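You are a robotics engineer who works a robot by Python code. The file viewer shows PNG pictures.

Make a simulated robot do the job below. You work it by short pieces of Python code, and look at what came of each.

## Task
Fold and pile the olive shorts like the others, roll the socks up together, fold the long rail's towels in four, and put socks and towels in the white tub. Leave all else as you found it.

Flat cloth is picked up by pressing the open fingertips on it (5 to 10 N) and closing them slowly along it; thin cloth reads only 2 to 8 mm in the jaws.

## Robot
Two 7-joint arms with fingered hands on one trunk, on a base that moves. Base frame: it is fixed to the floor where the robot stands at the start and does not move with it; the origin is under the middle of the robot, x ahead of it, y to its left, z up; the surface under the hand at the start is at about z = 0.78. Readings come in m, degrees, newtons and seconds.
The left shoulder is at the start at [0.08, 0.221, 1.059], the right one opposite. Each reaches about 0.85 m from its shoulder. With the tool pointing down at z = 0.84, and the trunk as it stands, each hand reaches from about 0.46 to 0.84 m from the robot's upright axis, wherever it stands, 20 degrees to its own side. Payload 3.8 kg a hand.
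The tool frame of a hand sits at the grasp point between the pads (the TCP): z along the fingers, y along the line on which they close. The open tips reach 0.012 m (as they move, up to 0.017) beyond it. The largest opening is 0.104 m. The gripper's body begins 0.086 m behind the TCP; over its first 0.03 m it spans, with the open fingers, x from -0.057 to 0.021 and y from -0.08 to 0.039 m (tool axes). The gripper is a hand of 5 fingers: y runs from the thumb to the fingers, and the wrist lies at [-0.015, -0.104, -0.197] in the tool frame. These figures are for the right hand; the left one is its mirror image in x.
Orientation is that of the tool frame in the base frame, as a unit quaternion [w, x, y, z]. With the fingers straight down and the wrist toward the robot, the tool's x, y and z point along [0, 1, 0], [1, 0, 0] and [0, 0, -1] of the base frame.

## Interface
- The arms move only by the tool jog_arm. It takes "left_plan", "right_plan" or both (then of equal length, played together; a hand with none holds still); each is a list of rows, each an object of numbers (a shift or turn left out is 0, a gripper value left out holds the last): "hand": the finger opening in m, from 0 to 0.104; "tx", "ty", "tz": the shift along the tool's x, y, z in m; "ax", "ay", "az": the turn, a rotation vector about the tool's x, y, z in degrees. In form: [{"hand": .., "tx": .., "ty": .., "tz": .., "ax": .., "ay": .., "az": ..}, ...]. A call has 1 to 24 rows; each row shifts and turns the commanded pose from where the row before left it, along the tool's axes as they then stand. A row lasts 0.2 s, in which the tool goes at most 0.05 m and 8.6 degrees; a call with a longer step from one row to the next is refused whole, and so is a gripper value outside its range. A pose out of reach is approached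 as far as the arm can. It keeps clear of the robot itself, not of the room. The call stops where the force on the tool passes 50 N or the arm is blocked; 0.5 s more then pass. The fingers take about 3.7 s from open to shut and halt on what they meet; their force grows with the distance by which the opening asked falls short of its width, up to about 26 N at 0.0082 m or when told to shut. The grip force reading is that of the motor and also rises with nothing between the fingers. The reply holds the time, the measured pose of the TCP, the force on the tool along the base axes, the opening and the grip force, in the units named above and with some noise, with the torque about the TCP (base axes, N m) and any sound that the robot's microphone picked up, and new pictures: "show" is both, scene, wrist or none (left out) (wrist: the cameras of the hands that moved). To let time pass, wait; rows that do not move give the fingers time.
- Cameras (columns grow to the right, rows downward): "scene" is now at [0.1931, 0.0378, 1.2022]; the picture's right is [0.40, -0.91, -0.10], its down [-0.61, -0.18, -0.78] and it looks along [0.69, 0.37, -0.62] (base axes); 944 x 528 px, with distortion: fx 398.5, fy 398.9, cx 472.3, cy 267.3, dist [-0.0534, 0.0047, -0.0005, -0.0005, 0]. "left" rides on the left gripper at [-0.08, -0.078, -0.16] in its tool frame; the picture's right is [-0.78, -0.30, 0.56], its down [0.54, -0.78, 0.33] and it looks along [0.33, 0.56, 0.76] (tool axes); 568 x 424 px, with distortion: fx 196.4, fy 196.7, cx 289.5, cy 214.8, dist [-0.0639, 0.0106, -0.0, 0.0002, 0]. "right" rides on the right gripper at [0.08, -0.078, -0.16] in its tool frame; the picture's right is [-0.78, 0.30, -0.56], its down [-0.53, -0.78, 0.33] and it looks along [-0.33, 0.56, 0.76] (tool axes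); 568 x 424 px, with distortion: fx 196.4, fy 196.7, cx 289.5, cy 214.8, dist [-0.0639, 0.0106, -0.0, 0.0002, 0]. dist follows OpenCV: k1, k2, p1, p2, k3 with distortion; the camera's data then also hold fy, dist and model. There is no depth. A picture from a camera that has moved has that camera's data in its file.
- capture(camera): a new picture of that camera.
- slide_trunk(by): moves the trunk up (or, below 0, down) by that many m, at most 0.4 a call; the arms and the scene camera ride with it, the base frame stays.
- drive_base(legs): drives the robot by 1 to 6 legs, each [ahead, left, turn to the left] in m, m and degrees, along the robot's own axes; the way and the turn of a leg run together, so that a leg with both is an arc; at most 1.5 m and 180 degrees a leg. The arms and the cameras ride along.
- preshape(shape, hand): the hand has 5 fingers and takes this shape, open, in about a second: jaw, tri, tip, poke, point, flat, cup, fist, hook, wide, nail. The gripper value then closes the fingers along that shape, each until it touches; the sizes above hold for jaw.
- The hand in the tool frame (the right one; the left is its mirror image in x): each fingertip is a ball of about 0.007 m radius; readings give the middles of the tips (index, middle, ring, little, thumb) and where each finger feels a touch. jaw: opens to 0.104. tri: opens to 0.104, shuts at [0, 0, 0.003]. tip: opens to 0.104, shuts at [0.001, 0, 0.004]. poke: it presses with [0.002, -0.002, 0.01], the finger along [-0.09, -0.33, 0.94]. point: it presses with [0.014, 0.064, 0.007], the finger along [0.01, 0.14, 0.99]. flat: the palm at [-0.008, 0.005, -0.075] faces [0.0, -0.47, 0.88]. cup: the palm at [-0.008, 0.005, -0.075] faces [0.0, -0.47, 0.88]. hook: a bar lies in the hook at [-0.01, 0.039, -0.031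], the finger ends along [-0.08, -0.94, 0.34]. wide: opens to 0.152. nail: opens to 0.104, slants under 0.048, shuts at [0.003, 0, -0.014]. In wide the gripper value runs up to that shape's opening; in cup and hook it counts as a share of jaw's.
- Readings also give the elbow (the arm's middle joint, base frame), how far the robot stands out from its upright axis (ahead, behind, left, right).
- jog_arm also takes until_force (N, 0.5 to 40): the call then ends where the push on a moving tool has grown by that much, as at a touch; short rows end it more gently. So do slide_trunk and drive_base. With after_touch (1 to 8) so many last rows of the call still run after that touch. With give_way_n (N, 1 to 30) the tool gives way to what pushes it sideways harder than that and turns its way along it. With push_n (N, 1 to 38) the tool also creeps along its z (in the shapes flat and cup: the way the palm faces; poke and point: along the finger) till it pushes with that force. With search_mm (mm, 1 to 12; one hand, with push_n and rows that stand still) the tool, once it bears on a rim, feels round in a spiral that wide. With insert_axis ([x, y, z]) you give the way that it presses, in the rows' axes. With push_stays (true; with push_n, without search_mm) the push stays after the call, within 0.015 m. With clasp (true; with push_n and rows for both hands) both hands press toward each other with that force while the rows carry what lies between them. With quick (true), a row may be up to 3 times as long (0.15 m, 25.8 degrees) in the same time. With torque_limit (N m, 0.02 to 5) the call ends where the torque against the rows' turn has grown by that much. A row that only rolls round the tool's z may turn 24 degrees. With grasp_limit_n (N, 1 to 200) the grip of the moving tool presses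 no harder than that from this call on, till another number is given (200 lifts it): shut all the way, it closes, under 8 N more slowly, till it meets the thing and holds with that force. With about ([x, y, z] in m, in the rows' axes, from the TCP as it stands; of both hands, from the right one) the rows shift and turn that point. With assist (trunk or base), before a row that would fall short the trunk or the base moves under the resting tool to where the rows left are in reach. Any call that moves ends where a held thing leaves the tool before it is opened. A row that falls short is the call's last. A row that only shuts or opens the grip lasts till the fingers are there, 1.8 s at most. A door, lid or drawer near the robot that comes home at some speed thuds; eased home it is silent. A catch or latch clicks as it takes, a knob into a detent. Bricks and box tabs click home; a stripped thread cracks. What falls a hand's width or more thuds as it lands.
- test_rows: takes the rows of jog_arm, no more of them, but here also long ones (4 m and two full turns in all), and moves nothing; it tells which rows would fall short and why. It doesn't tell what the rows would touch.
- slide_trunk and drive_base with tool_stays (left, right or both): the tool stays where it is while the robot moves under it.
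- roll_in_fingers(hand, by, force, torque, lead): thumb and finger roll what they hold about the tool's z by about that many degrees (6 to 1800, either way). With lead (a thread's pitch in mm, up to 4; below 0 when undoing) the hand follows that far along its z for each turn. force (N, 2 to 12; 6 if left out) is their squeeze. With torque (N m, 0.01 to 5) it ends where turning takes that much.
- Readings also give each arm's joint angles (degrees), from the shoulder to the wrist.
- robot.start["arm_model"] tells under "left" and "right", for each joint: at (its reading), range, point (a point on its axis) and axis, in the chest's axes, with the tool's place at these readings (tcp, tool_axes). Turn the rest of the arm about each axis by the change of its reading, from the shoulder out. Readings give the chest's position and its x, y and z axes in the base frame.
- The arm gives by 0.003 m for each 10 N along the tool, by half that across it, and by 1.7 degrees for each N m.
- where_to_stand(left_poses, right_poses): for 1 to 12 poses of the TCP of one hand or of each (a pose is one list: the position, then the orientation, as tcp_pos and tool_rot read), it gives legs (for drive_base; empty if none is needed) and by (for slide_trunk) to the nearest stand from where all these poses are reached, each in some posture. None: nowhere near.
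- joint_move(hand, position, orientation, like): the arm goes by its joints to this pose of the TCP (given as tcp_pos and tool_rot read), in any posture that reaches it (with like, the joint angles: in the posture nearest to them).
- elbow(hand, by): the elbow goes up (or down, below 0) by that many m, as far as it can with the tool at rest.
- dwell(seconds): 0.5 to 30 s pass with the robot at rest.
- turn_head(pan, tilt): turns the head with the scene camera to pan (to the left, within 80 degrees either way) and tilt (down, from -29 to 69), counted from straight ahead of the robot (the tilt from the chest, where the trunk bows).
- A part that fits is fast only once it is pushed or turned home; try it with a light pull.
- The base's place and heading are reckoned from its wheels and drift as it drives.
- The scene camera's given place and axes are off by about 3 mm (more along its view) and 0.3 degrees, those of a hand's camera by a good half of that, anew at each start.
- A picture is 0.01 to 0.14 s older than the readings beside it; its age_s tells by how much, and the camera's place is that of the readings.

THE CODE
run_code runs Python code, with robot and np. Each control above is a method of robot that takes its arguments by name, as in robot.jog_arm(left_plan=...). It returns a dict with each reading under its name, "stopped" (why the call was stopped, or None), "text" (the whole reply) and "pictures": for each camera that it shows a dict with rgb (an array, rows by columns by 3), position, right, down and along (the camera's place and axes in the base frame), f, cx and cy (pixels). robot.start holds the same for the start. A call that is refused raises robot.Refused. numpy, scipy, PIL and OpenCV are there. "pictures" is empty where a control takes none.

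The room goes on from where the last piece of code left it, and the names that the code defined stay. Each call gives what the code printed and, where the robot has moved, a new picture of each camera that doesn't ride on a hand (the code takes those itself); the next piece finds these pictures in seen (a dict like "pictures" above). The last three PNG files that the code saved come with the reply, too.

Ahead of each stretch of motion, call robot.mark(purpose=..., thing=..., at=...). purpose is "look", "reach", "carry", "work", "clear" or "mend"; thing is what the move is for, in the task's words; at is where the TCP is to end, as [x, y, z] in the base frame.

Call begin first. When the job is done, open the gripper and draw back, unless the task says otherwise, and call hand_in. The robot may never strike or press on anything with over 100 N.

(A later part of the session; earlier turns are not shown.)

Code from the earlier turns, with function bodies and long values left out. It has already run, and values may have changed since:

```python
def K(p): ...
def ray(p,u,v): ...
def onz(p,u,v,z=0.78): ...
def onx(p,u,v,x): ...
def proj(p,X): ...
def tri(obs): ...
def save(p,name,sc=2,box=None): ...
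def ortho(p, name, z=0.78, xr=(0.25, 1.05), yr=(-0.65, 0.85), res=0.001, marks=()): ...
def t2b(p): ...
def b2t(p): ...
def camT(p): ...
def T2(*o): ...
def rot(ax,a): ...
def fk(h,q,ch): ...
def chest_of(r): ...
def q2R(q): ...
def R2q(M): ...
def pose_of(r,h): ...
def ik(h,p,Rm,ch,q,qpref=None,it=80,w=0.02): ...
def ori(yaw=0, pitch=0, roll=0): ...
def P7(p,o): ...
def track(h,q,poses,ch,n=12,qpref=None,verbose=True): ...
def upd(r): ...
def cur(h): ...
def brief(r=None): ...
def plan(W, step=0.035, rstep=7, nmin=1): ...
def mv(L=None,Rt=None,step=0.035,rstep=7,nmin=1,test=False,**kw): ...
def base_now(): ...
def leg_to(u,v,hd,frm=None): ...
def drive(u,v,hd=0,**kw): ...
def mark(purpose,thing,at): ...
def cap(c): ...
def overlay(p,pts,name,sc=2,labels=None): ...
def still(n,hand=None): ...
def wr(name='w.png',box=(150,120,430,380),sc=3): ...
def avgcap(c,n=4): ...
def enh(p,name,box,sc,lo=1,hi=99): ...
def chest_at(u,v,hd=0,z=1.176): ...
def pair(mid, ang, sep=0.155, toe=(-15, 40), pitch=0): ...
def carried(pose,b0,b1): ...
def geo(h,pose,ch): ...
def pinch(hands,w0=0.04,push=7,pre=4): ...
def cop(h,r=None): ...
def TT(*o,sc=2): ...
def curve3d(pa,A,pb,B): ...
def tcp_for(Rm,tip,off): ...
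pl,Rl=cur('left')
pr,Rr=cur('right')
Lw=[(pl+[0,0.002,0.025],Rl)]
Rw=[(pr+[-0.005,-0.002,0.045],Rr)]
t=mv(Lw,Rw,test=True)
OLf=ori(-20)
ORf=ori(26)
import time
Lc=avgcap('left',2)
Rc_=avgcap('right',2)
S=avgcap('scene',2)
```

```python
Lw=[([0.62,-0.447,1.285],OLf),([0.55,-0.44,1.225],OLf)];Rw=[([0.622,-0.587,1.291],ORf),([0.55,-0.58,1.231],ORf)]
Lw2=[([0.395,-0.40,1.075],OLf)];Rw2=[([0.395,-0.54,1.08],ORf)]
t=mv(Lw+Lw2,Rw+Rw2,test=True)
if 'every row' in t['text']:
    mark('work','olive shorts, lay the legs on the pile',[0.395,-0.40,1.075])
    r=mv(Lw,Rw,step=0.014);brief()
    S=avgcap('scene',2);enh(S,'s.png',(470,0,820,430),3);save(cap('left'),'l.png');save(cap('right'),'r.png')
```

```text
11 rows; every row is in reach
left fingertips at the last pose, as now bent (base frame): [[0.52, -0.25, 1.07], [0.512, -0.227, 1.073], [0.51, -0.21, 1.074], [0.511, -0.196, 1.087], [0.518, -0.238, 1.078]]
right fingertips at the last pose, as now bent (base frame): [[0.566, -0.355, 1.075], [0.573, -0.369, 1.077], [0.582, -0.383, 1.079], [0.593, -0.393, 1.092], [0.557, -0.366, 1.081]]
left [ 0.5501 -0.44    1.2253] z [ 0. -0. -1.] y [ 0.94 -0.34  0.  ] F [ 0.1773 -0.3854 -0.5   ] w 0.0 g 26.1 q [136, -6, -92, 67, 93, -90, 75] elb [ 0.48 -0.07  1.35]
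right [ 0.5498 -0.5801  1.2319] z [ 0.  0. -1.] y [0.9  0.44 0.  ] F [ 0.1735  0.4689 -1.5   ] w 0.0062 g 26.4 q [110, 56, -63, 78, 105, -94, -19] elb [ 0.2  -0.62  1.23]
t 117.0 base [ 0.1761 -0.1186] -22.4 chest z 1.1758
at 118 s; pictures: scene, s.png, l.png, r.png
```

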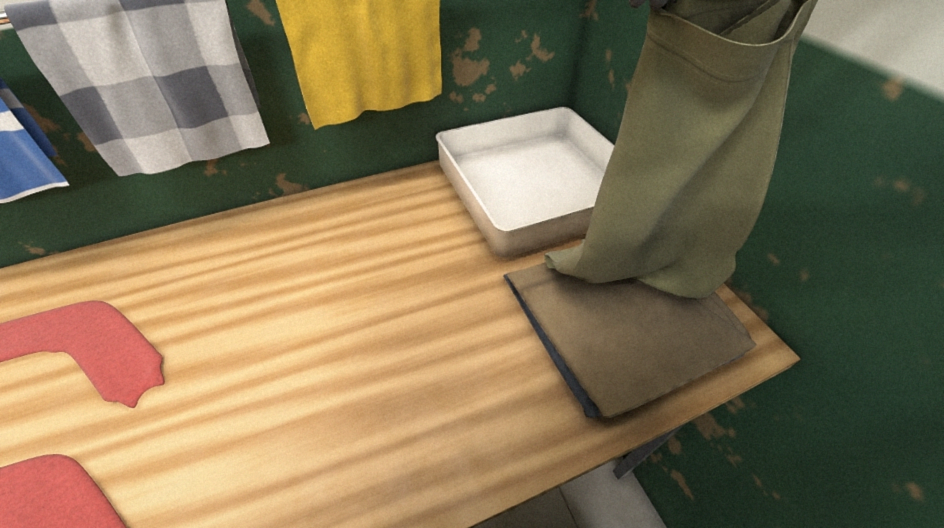

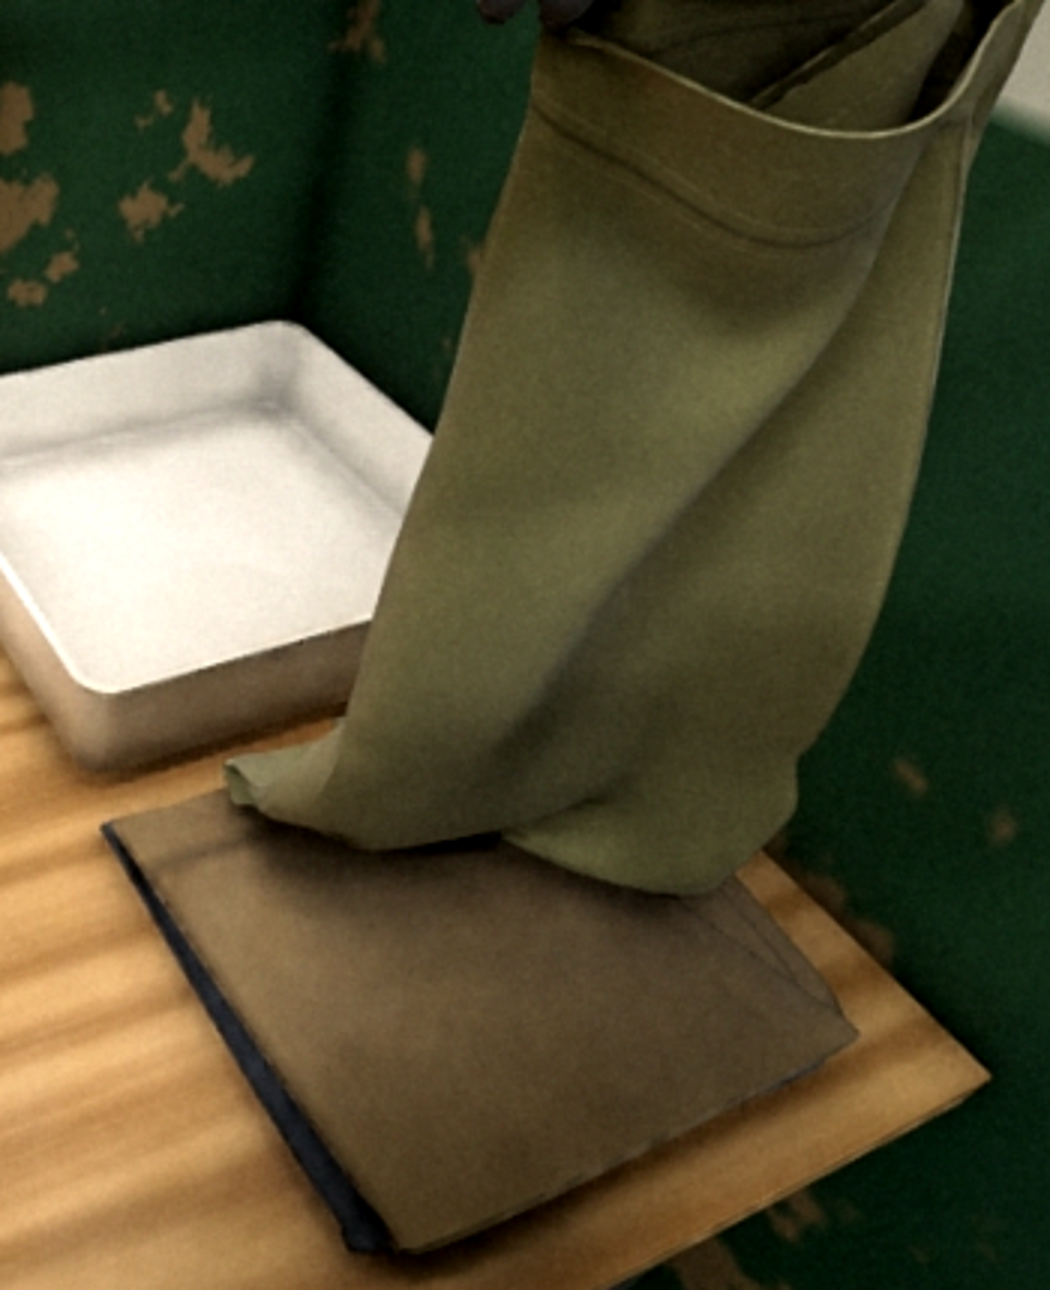

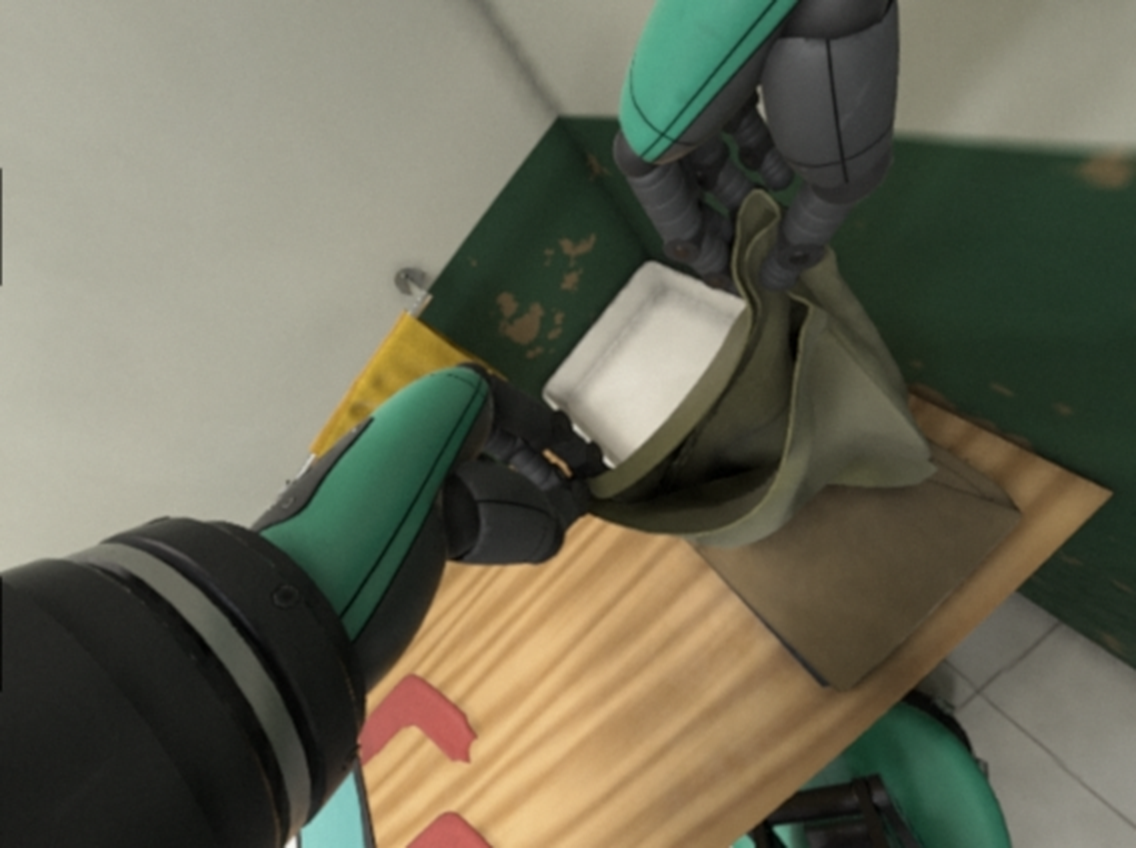

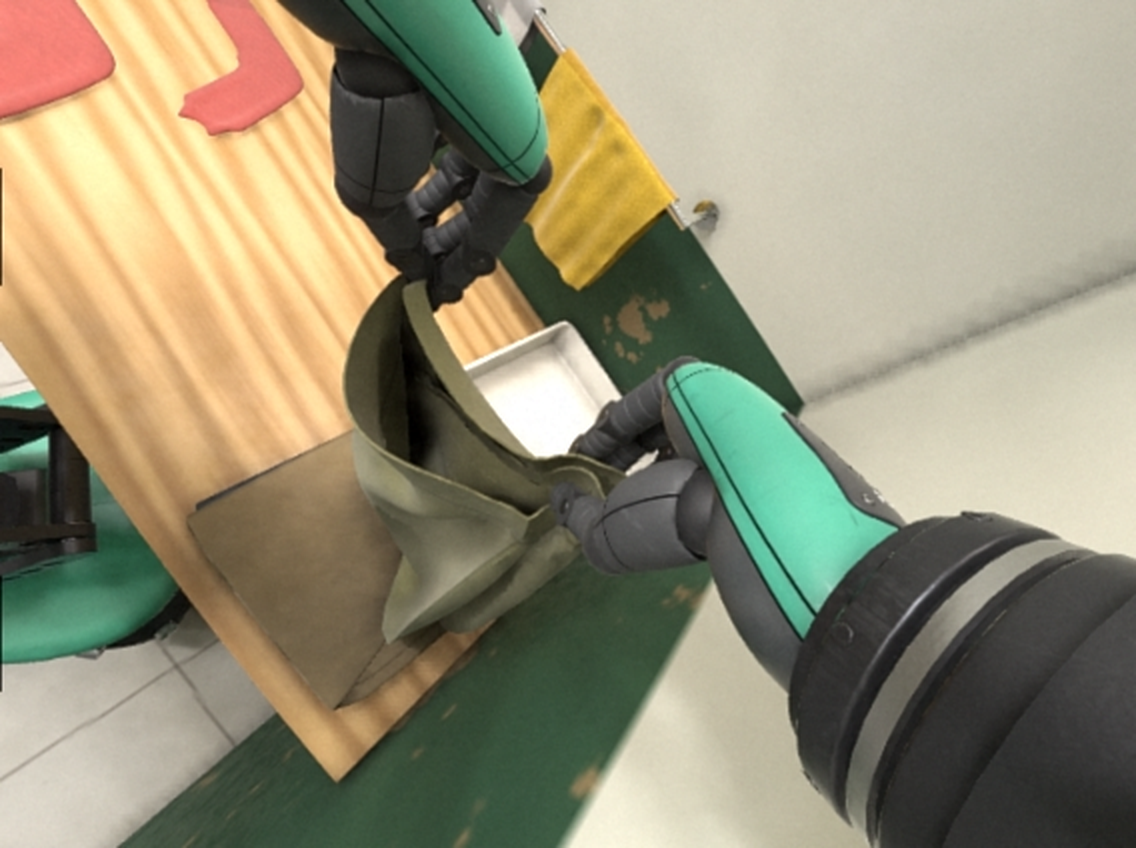

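```python
r=mv([([0.45,-0.412,1.155],OLf)],[([0.45,-0.552,1.16],ORf)],step=0.014);brief()
S=avgcap('scene',2);enh(S,'s.png',(470,100,944,528),2.5);save(cap('left'),'l.png');save(cap('right'),'r.png')
```

```text
left [ 0.4501 -0.4116  1.1549] z [-0.  0. -1.] y [ 0.94 -0.35 -0.01] F [ 0.2364 -0.5139 -0.6   ] w 0.0 g 26.2 q [138, -4, -91, 92, 94, -90, 97] elb [ 0.48 -0.06  1.36]
right [ 0.4502 -0.5512  1.16  ] z [ 0.  0. -1.] y [0.9  0.44 0.  ] F [ 0.1144  0.5974 -1.4   ] w 0.0062 g 25.7 q [99, 82, -60, 110, 113, -84, -14] elb [ 0.08 -0.63  1.19]
t 120.4 base [ 0.1761 -0.1186] -22.4 chest z 1.1738
at 121 s; pictures: scene, s.png, l.png, r.png
```

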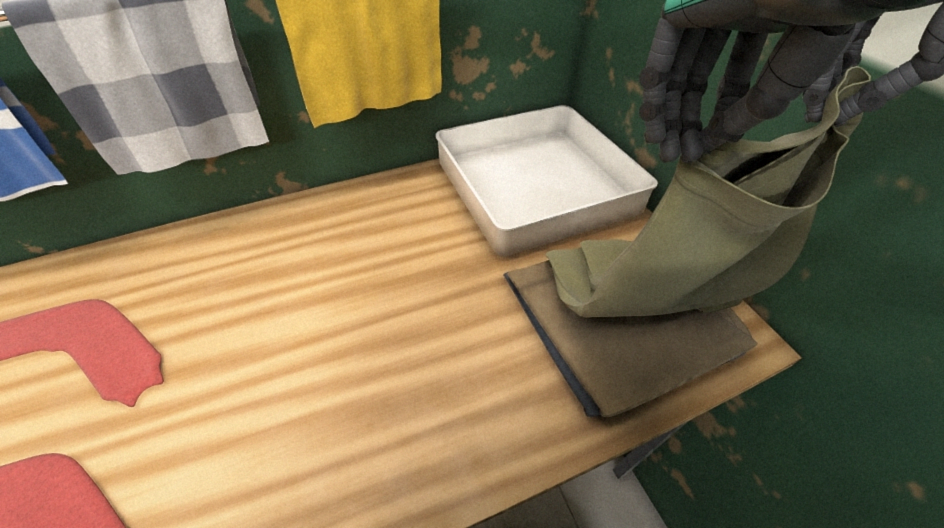

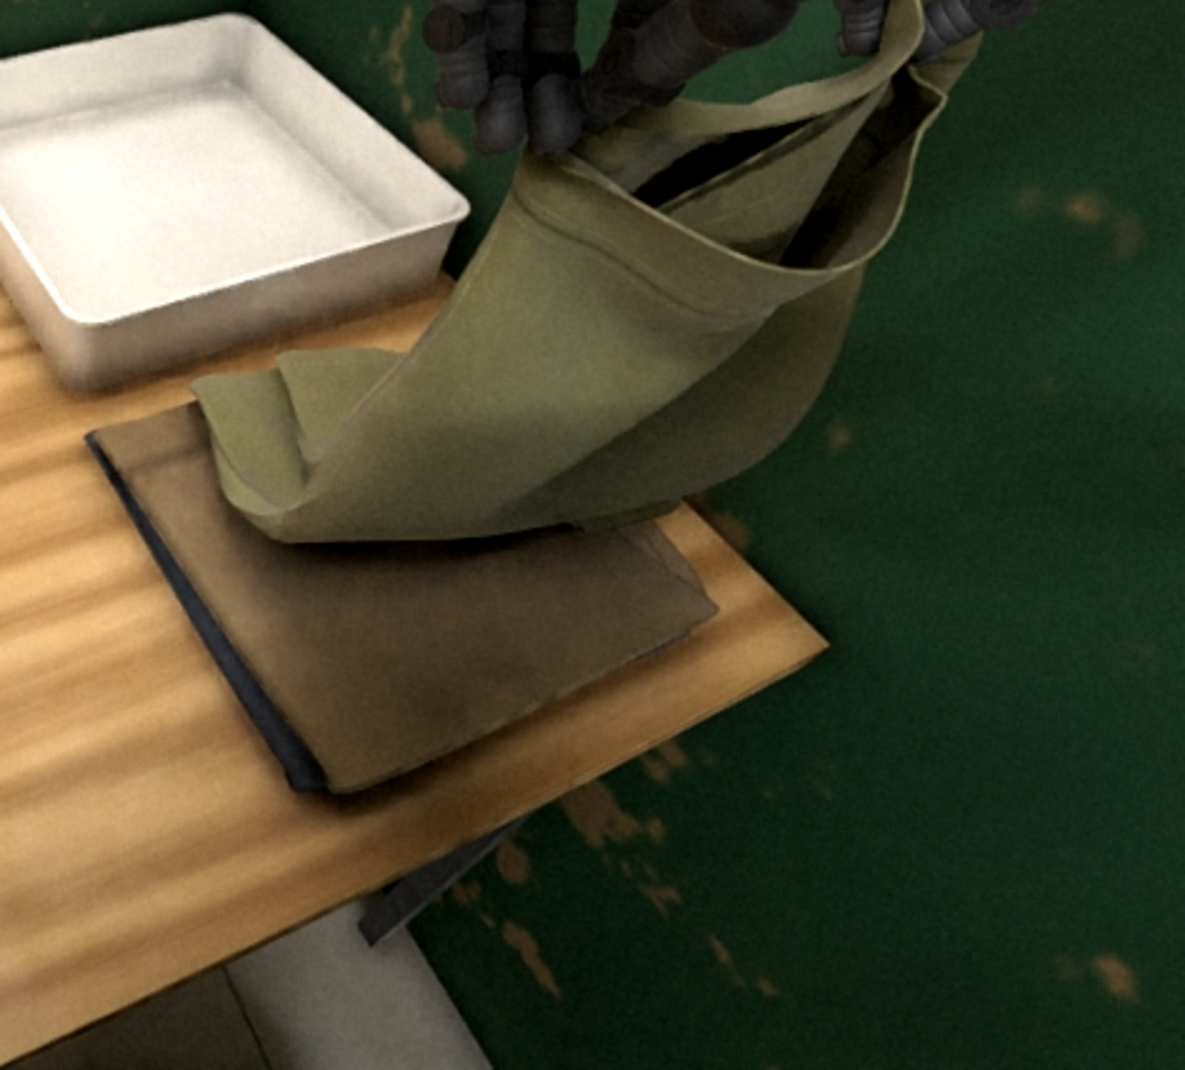

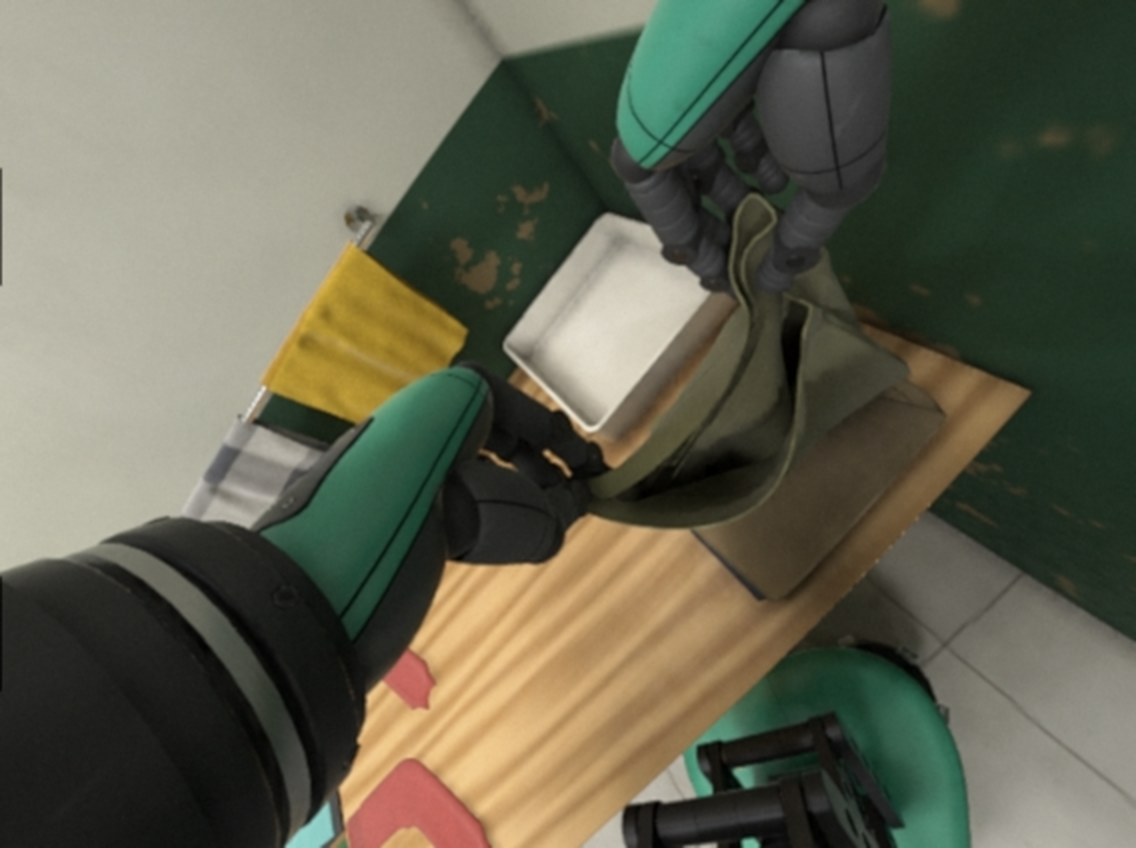

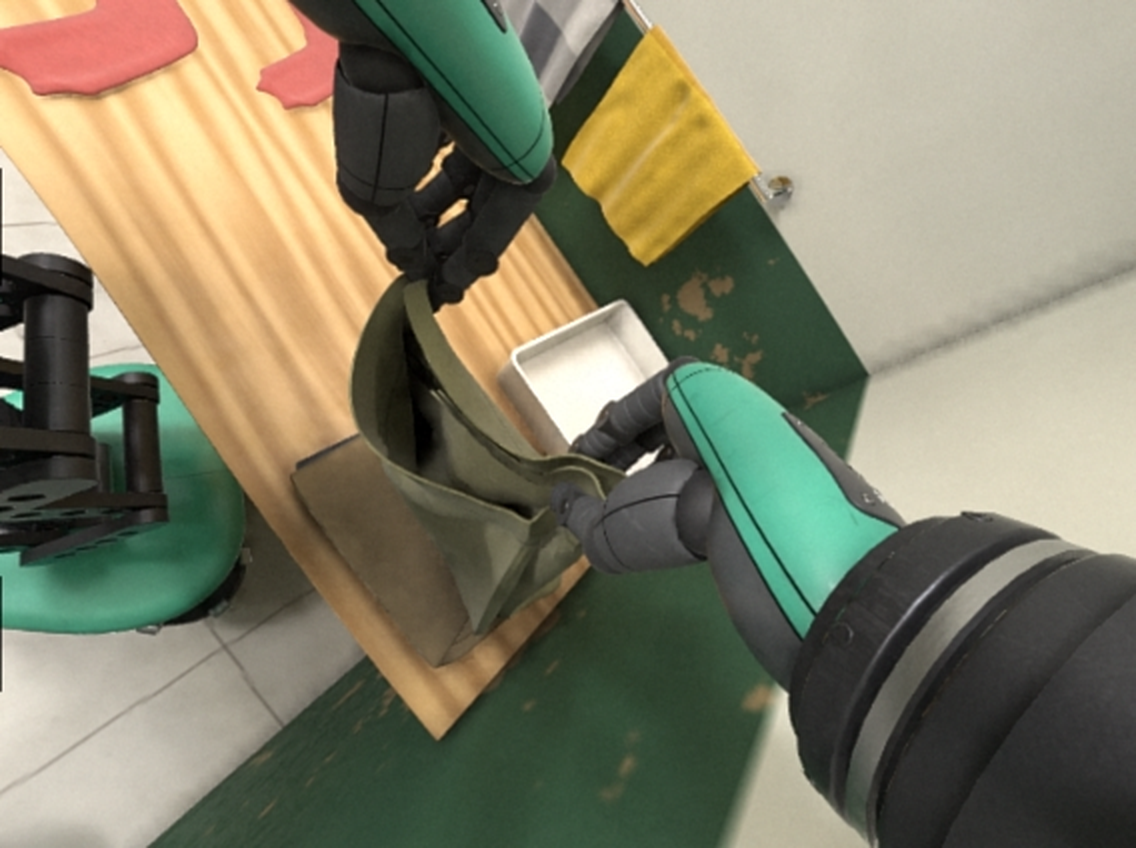

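```python
ortho(S,'o0.png',z=0.815,xr=(0.3,0.8),yr=(-0.8,-0.25),res=0.0005)
enh(S,'s.png',(490,210,700,350),7)
```

```text
at 121 s; pictures: o0.png, s.png
```

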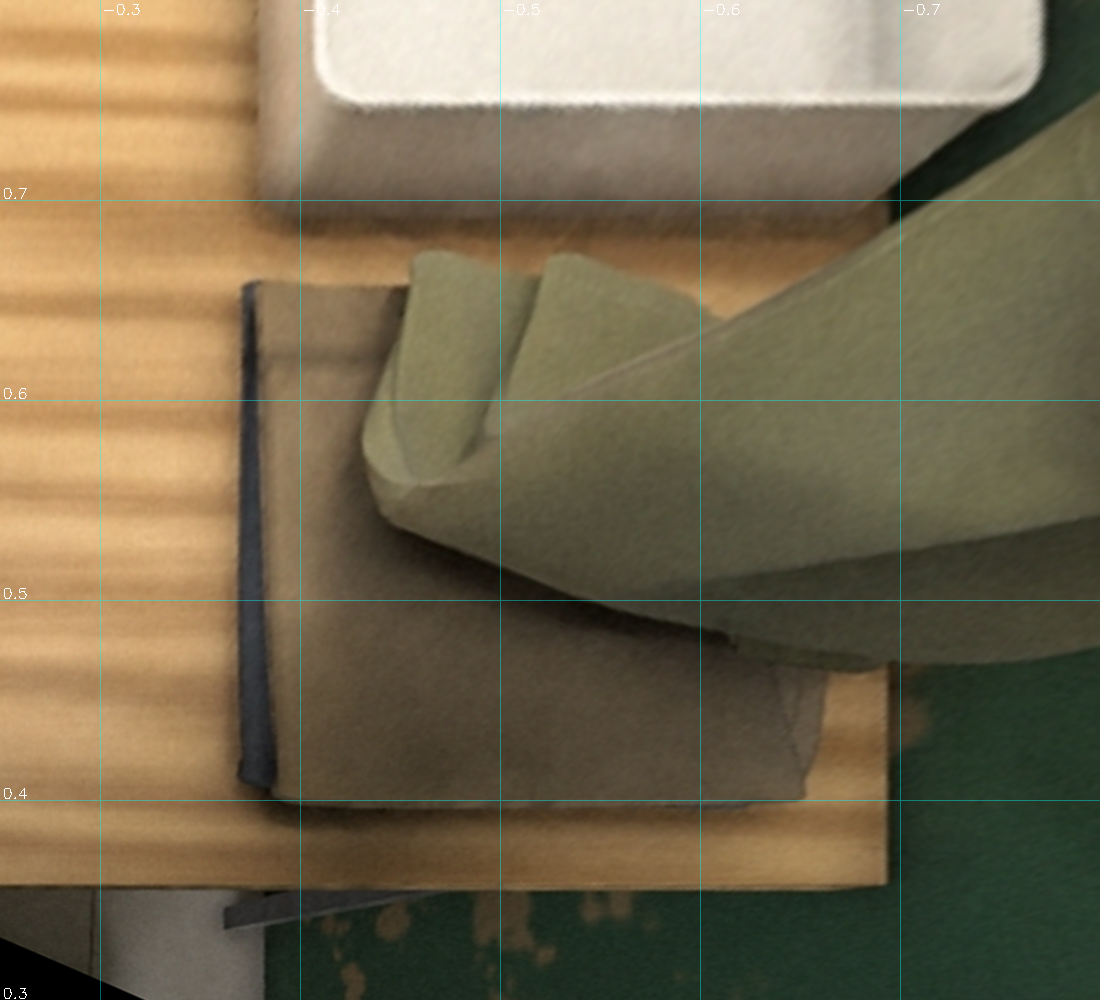

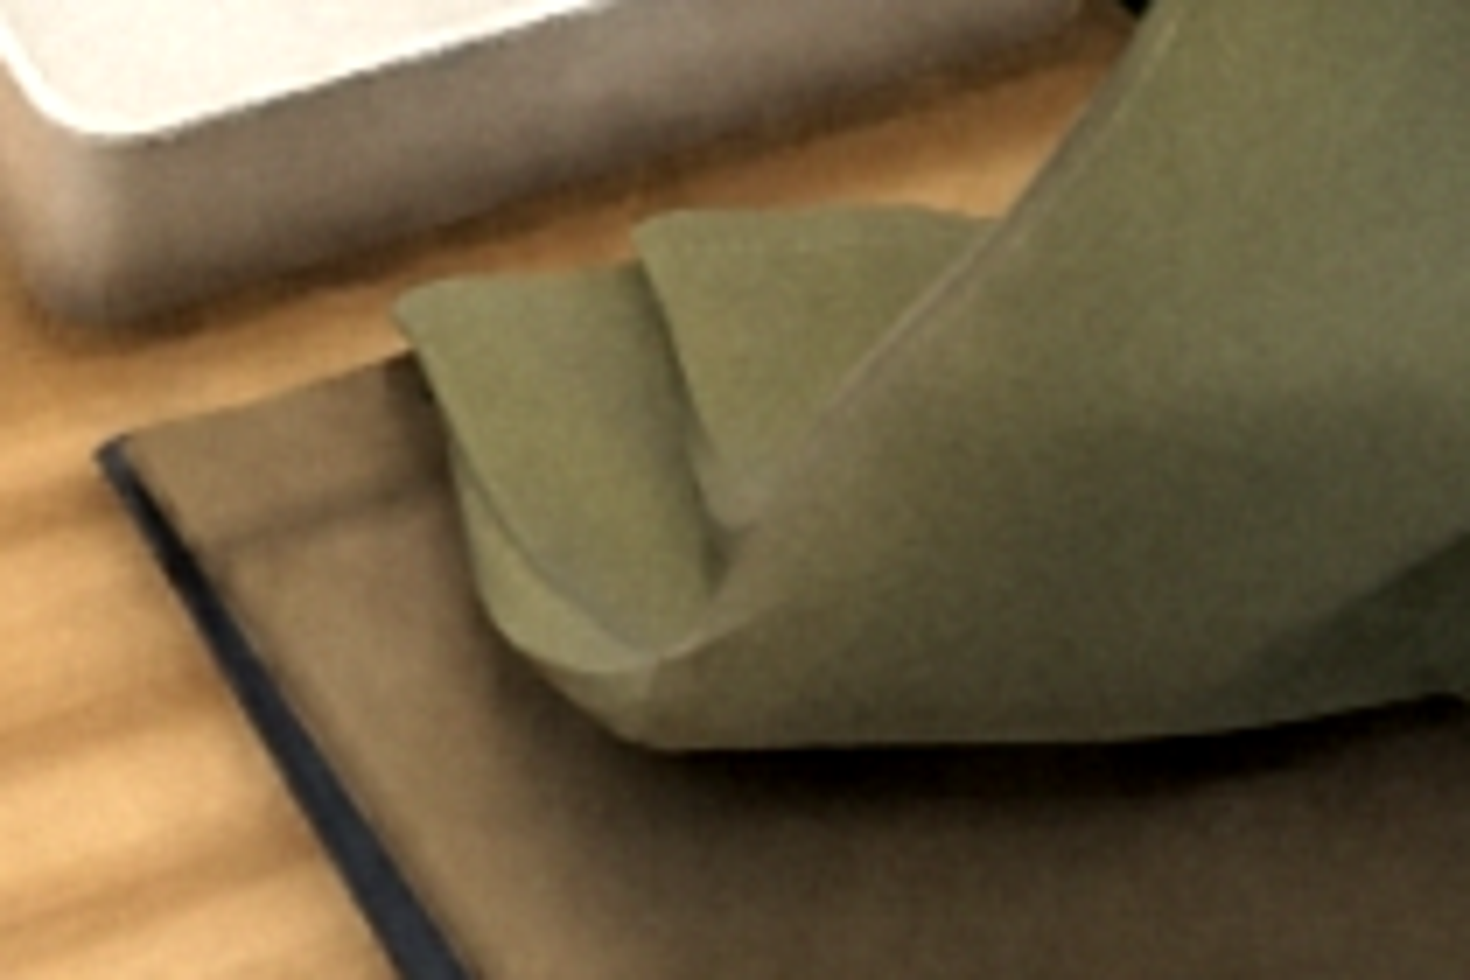

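```python
r=drive(0.085,-0.10,-22.4);brief()
pl,Rl=cur('left');pr,Rr=cur('right')
Lw=[([0.345,-0.392,1.10],OLf)];Rw=[([0.345,-0.532,1.105],ORf)]
t=mv(Lw,Rw,test=True)
if 'every row' in t['text']:
    r=mv(Lw,Rw,step=0.014);brief()
S=avgcap('scene',3);enh(S,'s.png',(470,130,800,400),4.5);ortho(S,'o0.png',z=0.815,xr=(0.3,0.8),yr=(-0.8,-0.25),res=0.0005);save(cap('right'),'r.png')
```

```text
left [ 0.3606 -0.394   1.1545] z [-0.  0. -1.] y [ 0.94 -0.34 -0.  ] F [ 0.3996 -0.361  -0.8   ] w 0.0 g 26.1 q [138, -4, -91, 92, 94, -90, 97] elb [ 0.39 -0.04  1.36]
right [ 0.3613 -0.5336  1.1594] z [ 0.  0. -1.] y [0.9  0.44 0.  ] F [ 0.4792  0.1426 -1.5   ] w 0.0062 g 25.6 q [99, 82, -60, 110, 113, -84, -14] elb [-0.01 -0.61  1.19]
t 122.6 base [ 0.0811 -0.0988] -22.3 chest z 1.1737
2 rows; every row is in reach
left fingertips at the last pose, as now bent (base frame): [[0.469, -0.26, 1.095], [0.462, -0.237, 1.098], [0.46, -0.22, 1.099], [0.461, -0.206, 1.112], [0.467, -0.248, 1.103]]
right fingertips at the last pose, as now bent (base frame): [[0.514, -0.365, 1.1], [0.521, -0.38, 1.102], [0.531, -0.393, 1.104], [0.542, -0.403, 1.117], [0.505, -0.376, 1.106]]
left [ 0.3442 -0.392   1.1009] z [-0.  0. -1.] y [ 0.94 -0.34 -0.  ] F [ 0.1773 -0.3854 -0.2   ] w 0.0 g 25.9 q [132, -5, -92, 98, 89, -90, 105] elb [ 0.4  -0.05  1.33]
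right [ 0.344  -0.5314  1.1048] z [ 0.  0. -1.] y [0.9  0.44 0.  ] F [-0.0835  0.3508 -1.1   ] w 0.0062 g 26.3 q [93, 90, -63, 118, 113, -75, -18] elb [-0.05 -0.6   1.18]
t 124.2 base [ 0.0813 -0.0988] -22.3 chest z 1.1739
at 125 s; pictures: scene, s.png, o0.png, r.png
```

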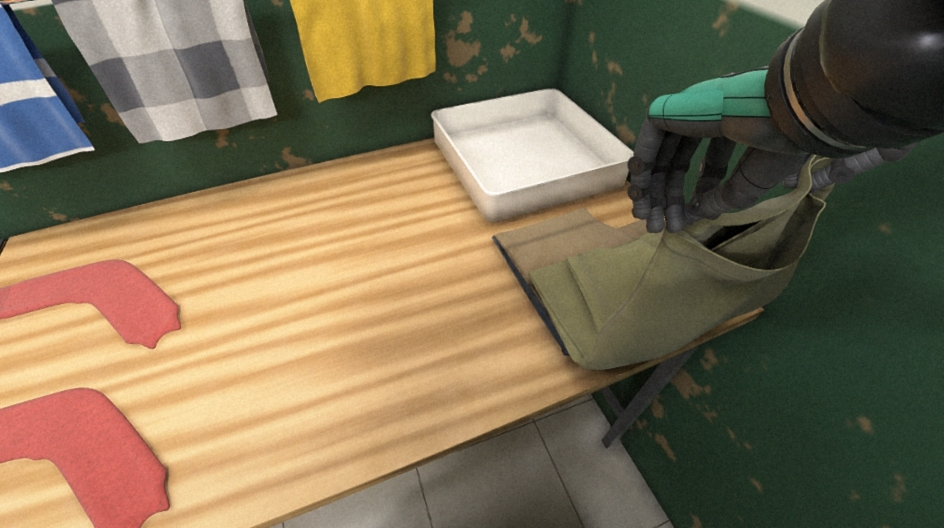

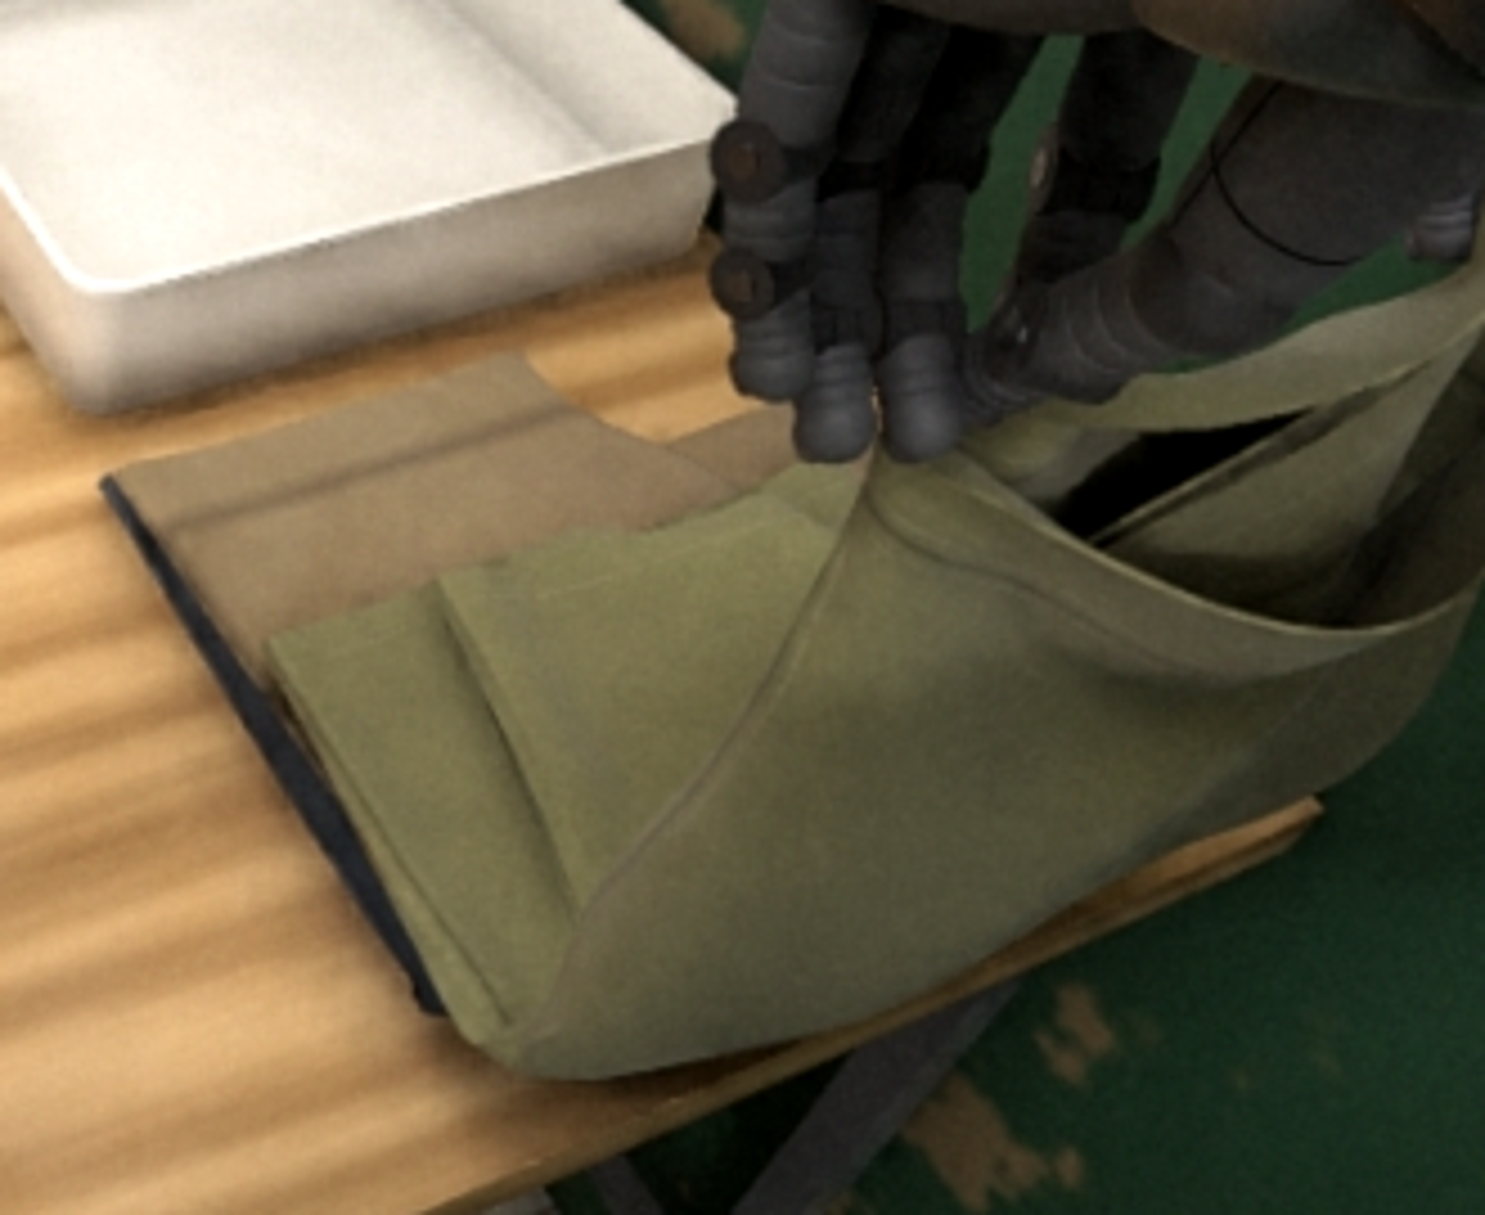

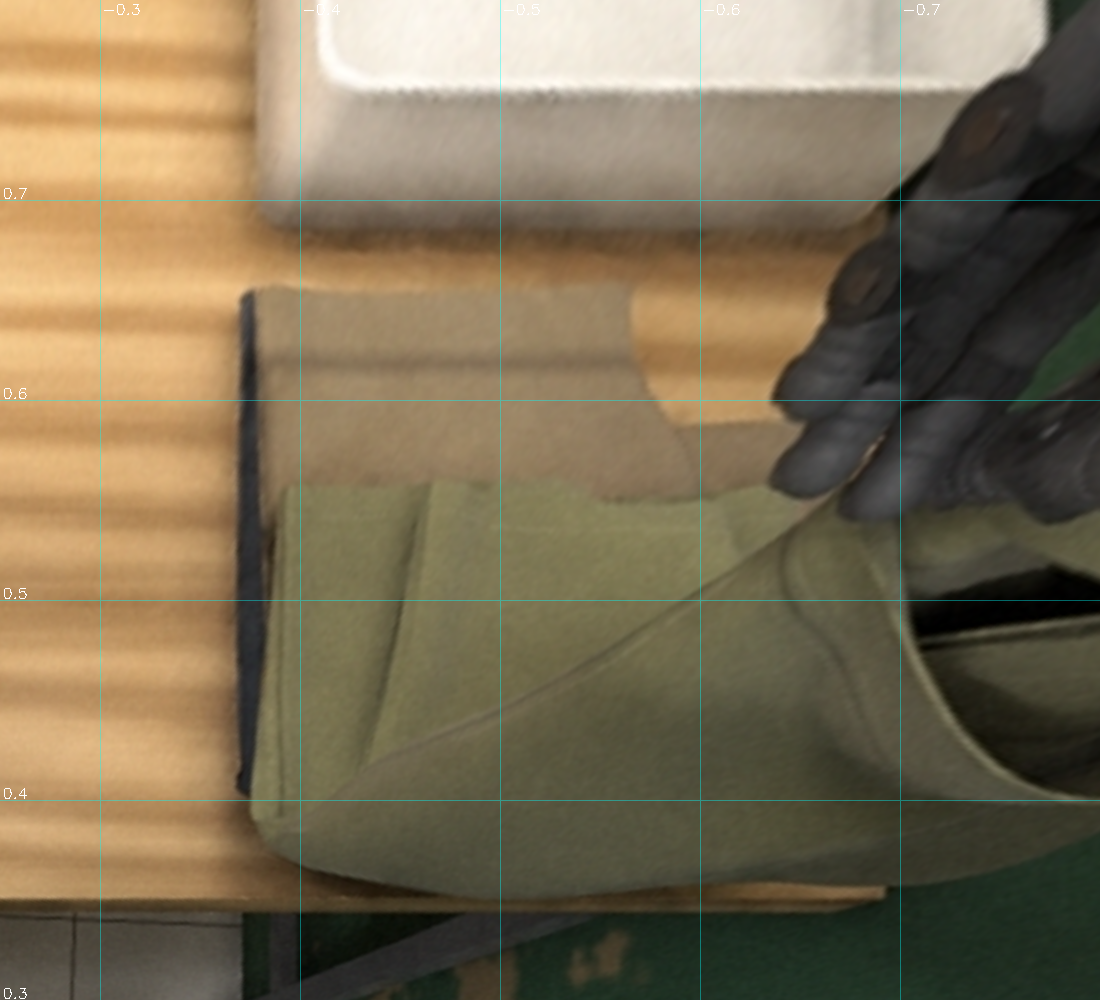

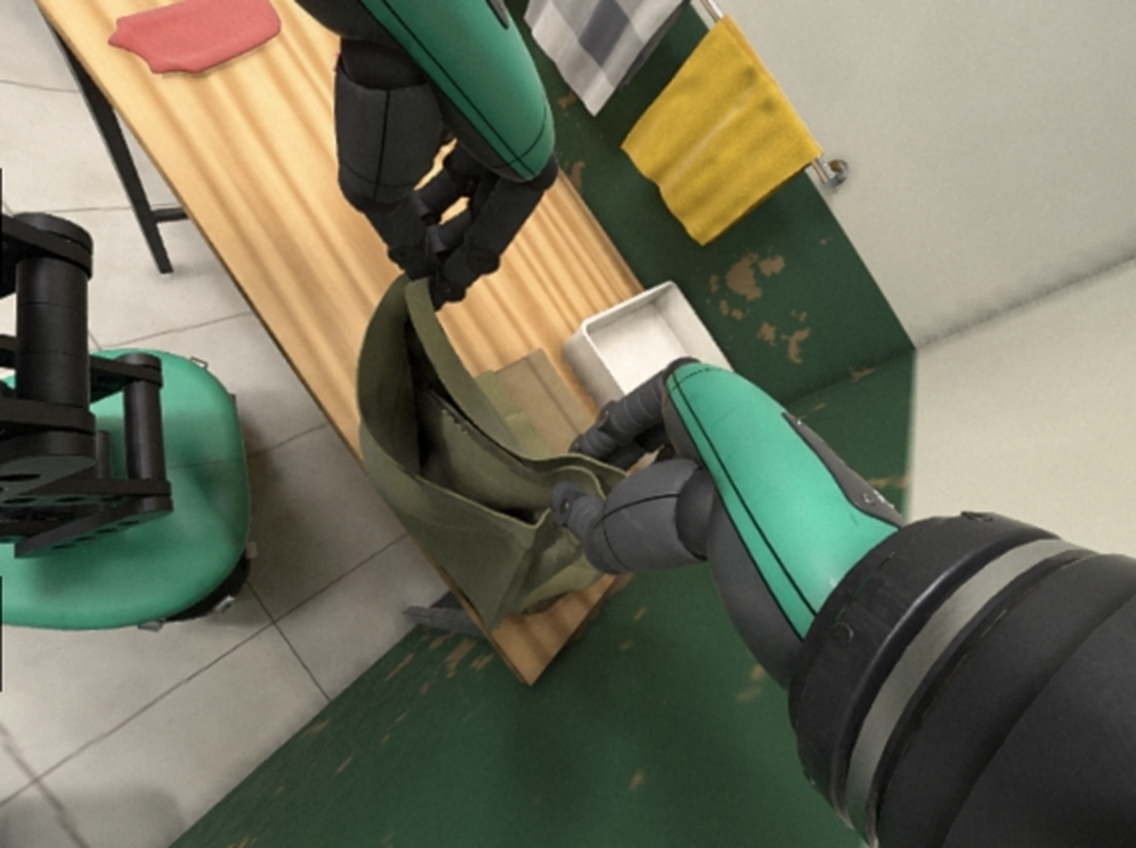

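```python
mark('mend','olive shorts, lay the legs again',[0.60,-0.43,1.30])
r=drive(0.176,-0.112,-22.4);brief()
Lw=[([0.55,-0.42,1.235],OLf),([0.60,-0.435,1.315],OLf)];Rw=[([0.55,-0.559,1.233],ORf),([0.60,-0.574,1.308],ORf)]
t=mv(Lw,Rw,test=True)
if 'every row' in t['text']:
    r=mv(Lw,Rw,step=0.022);brief()
S=avgcap('scene',2);enh(S,'s.png',(470,0,820,430),3);save(cap('left'),'l.png');save(cap('right'),'r.png')
```

```text
STOPPED: stopped in leg 1: the robot was blocked (the scanner: something stands in the base's way); the commanded pose is now the measured one
left [ 0.4289 -0.403   1.1008] z [ 0. -0. -1.] y [ 0.94 -0.34  0.  ] F [ 0.0244 -0.2223 -0.2   ] w 0.0 g 25.8 q [132, -5, -92, 98, 88, -90, 105] elb [ 0.49 -0.06  1.34]
right [ 0.4284 -0.543   1.1052] z [ 0.  0. -1.] y [0.9  0.44 0.  ] F [-0.2711  0.4201 -1.    ] w 0.0062 g 26.4 q [93, 90, -63, 118, 113, -75, -18] elb [ 0.03 -0.61  1.18]
t 129.2 base [ 0.1702 -0.1072] -22.3 chest z 1.1739
9 rows; every row is in reach
left fingertips at the last pose, as now bent (base frame): [[0.725, -0.212, 1.31], [0.718, -0.189, 1.313], [0.715, -0.172, 1.314], [0.716, -0.158, 1.327], [0.723, -0.2, 1.318]]
right fingertips at the last pose, as now bent (base frame): [[0.77, -0.316, 1.302], [0.777, -0.331, 1.304], [0.786, -0.344, 1.306], [0.798, -0.354, 1.319], [0.761, -0.327, 1.308]]
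left [ 0.6002 -0.4355  1.3146] z [ 0.  0. -1.] y [ 0.94 -0.34  0.  ] F [ 0.0732 -0.6668 -0.8   ] w 0.0 g 25.2 q [138, -19, -86, 29, 89, -96, 50] elb [ 0.43 -0.11  1.35]
right [ 0.6004 -0.5735  1.3075] z [ 0.  0. -1.] y [0.9  0.44 0.  ] F [-0.1323  0.7953 -1.8   ] w 0.0059 g 26.7 q [121, 34, -63, 45, 97, -102, -28] elb [ 0.28 -0.55  1.29]
t 132.5 base [ 0.1702 -0.1071] -22.3 chest z 1.1741
at 134 s; pictures: scene, s.png, l.png, r.png
```

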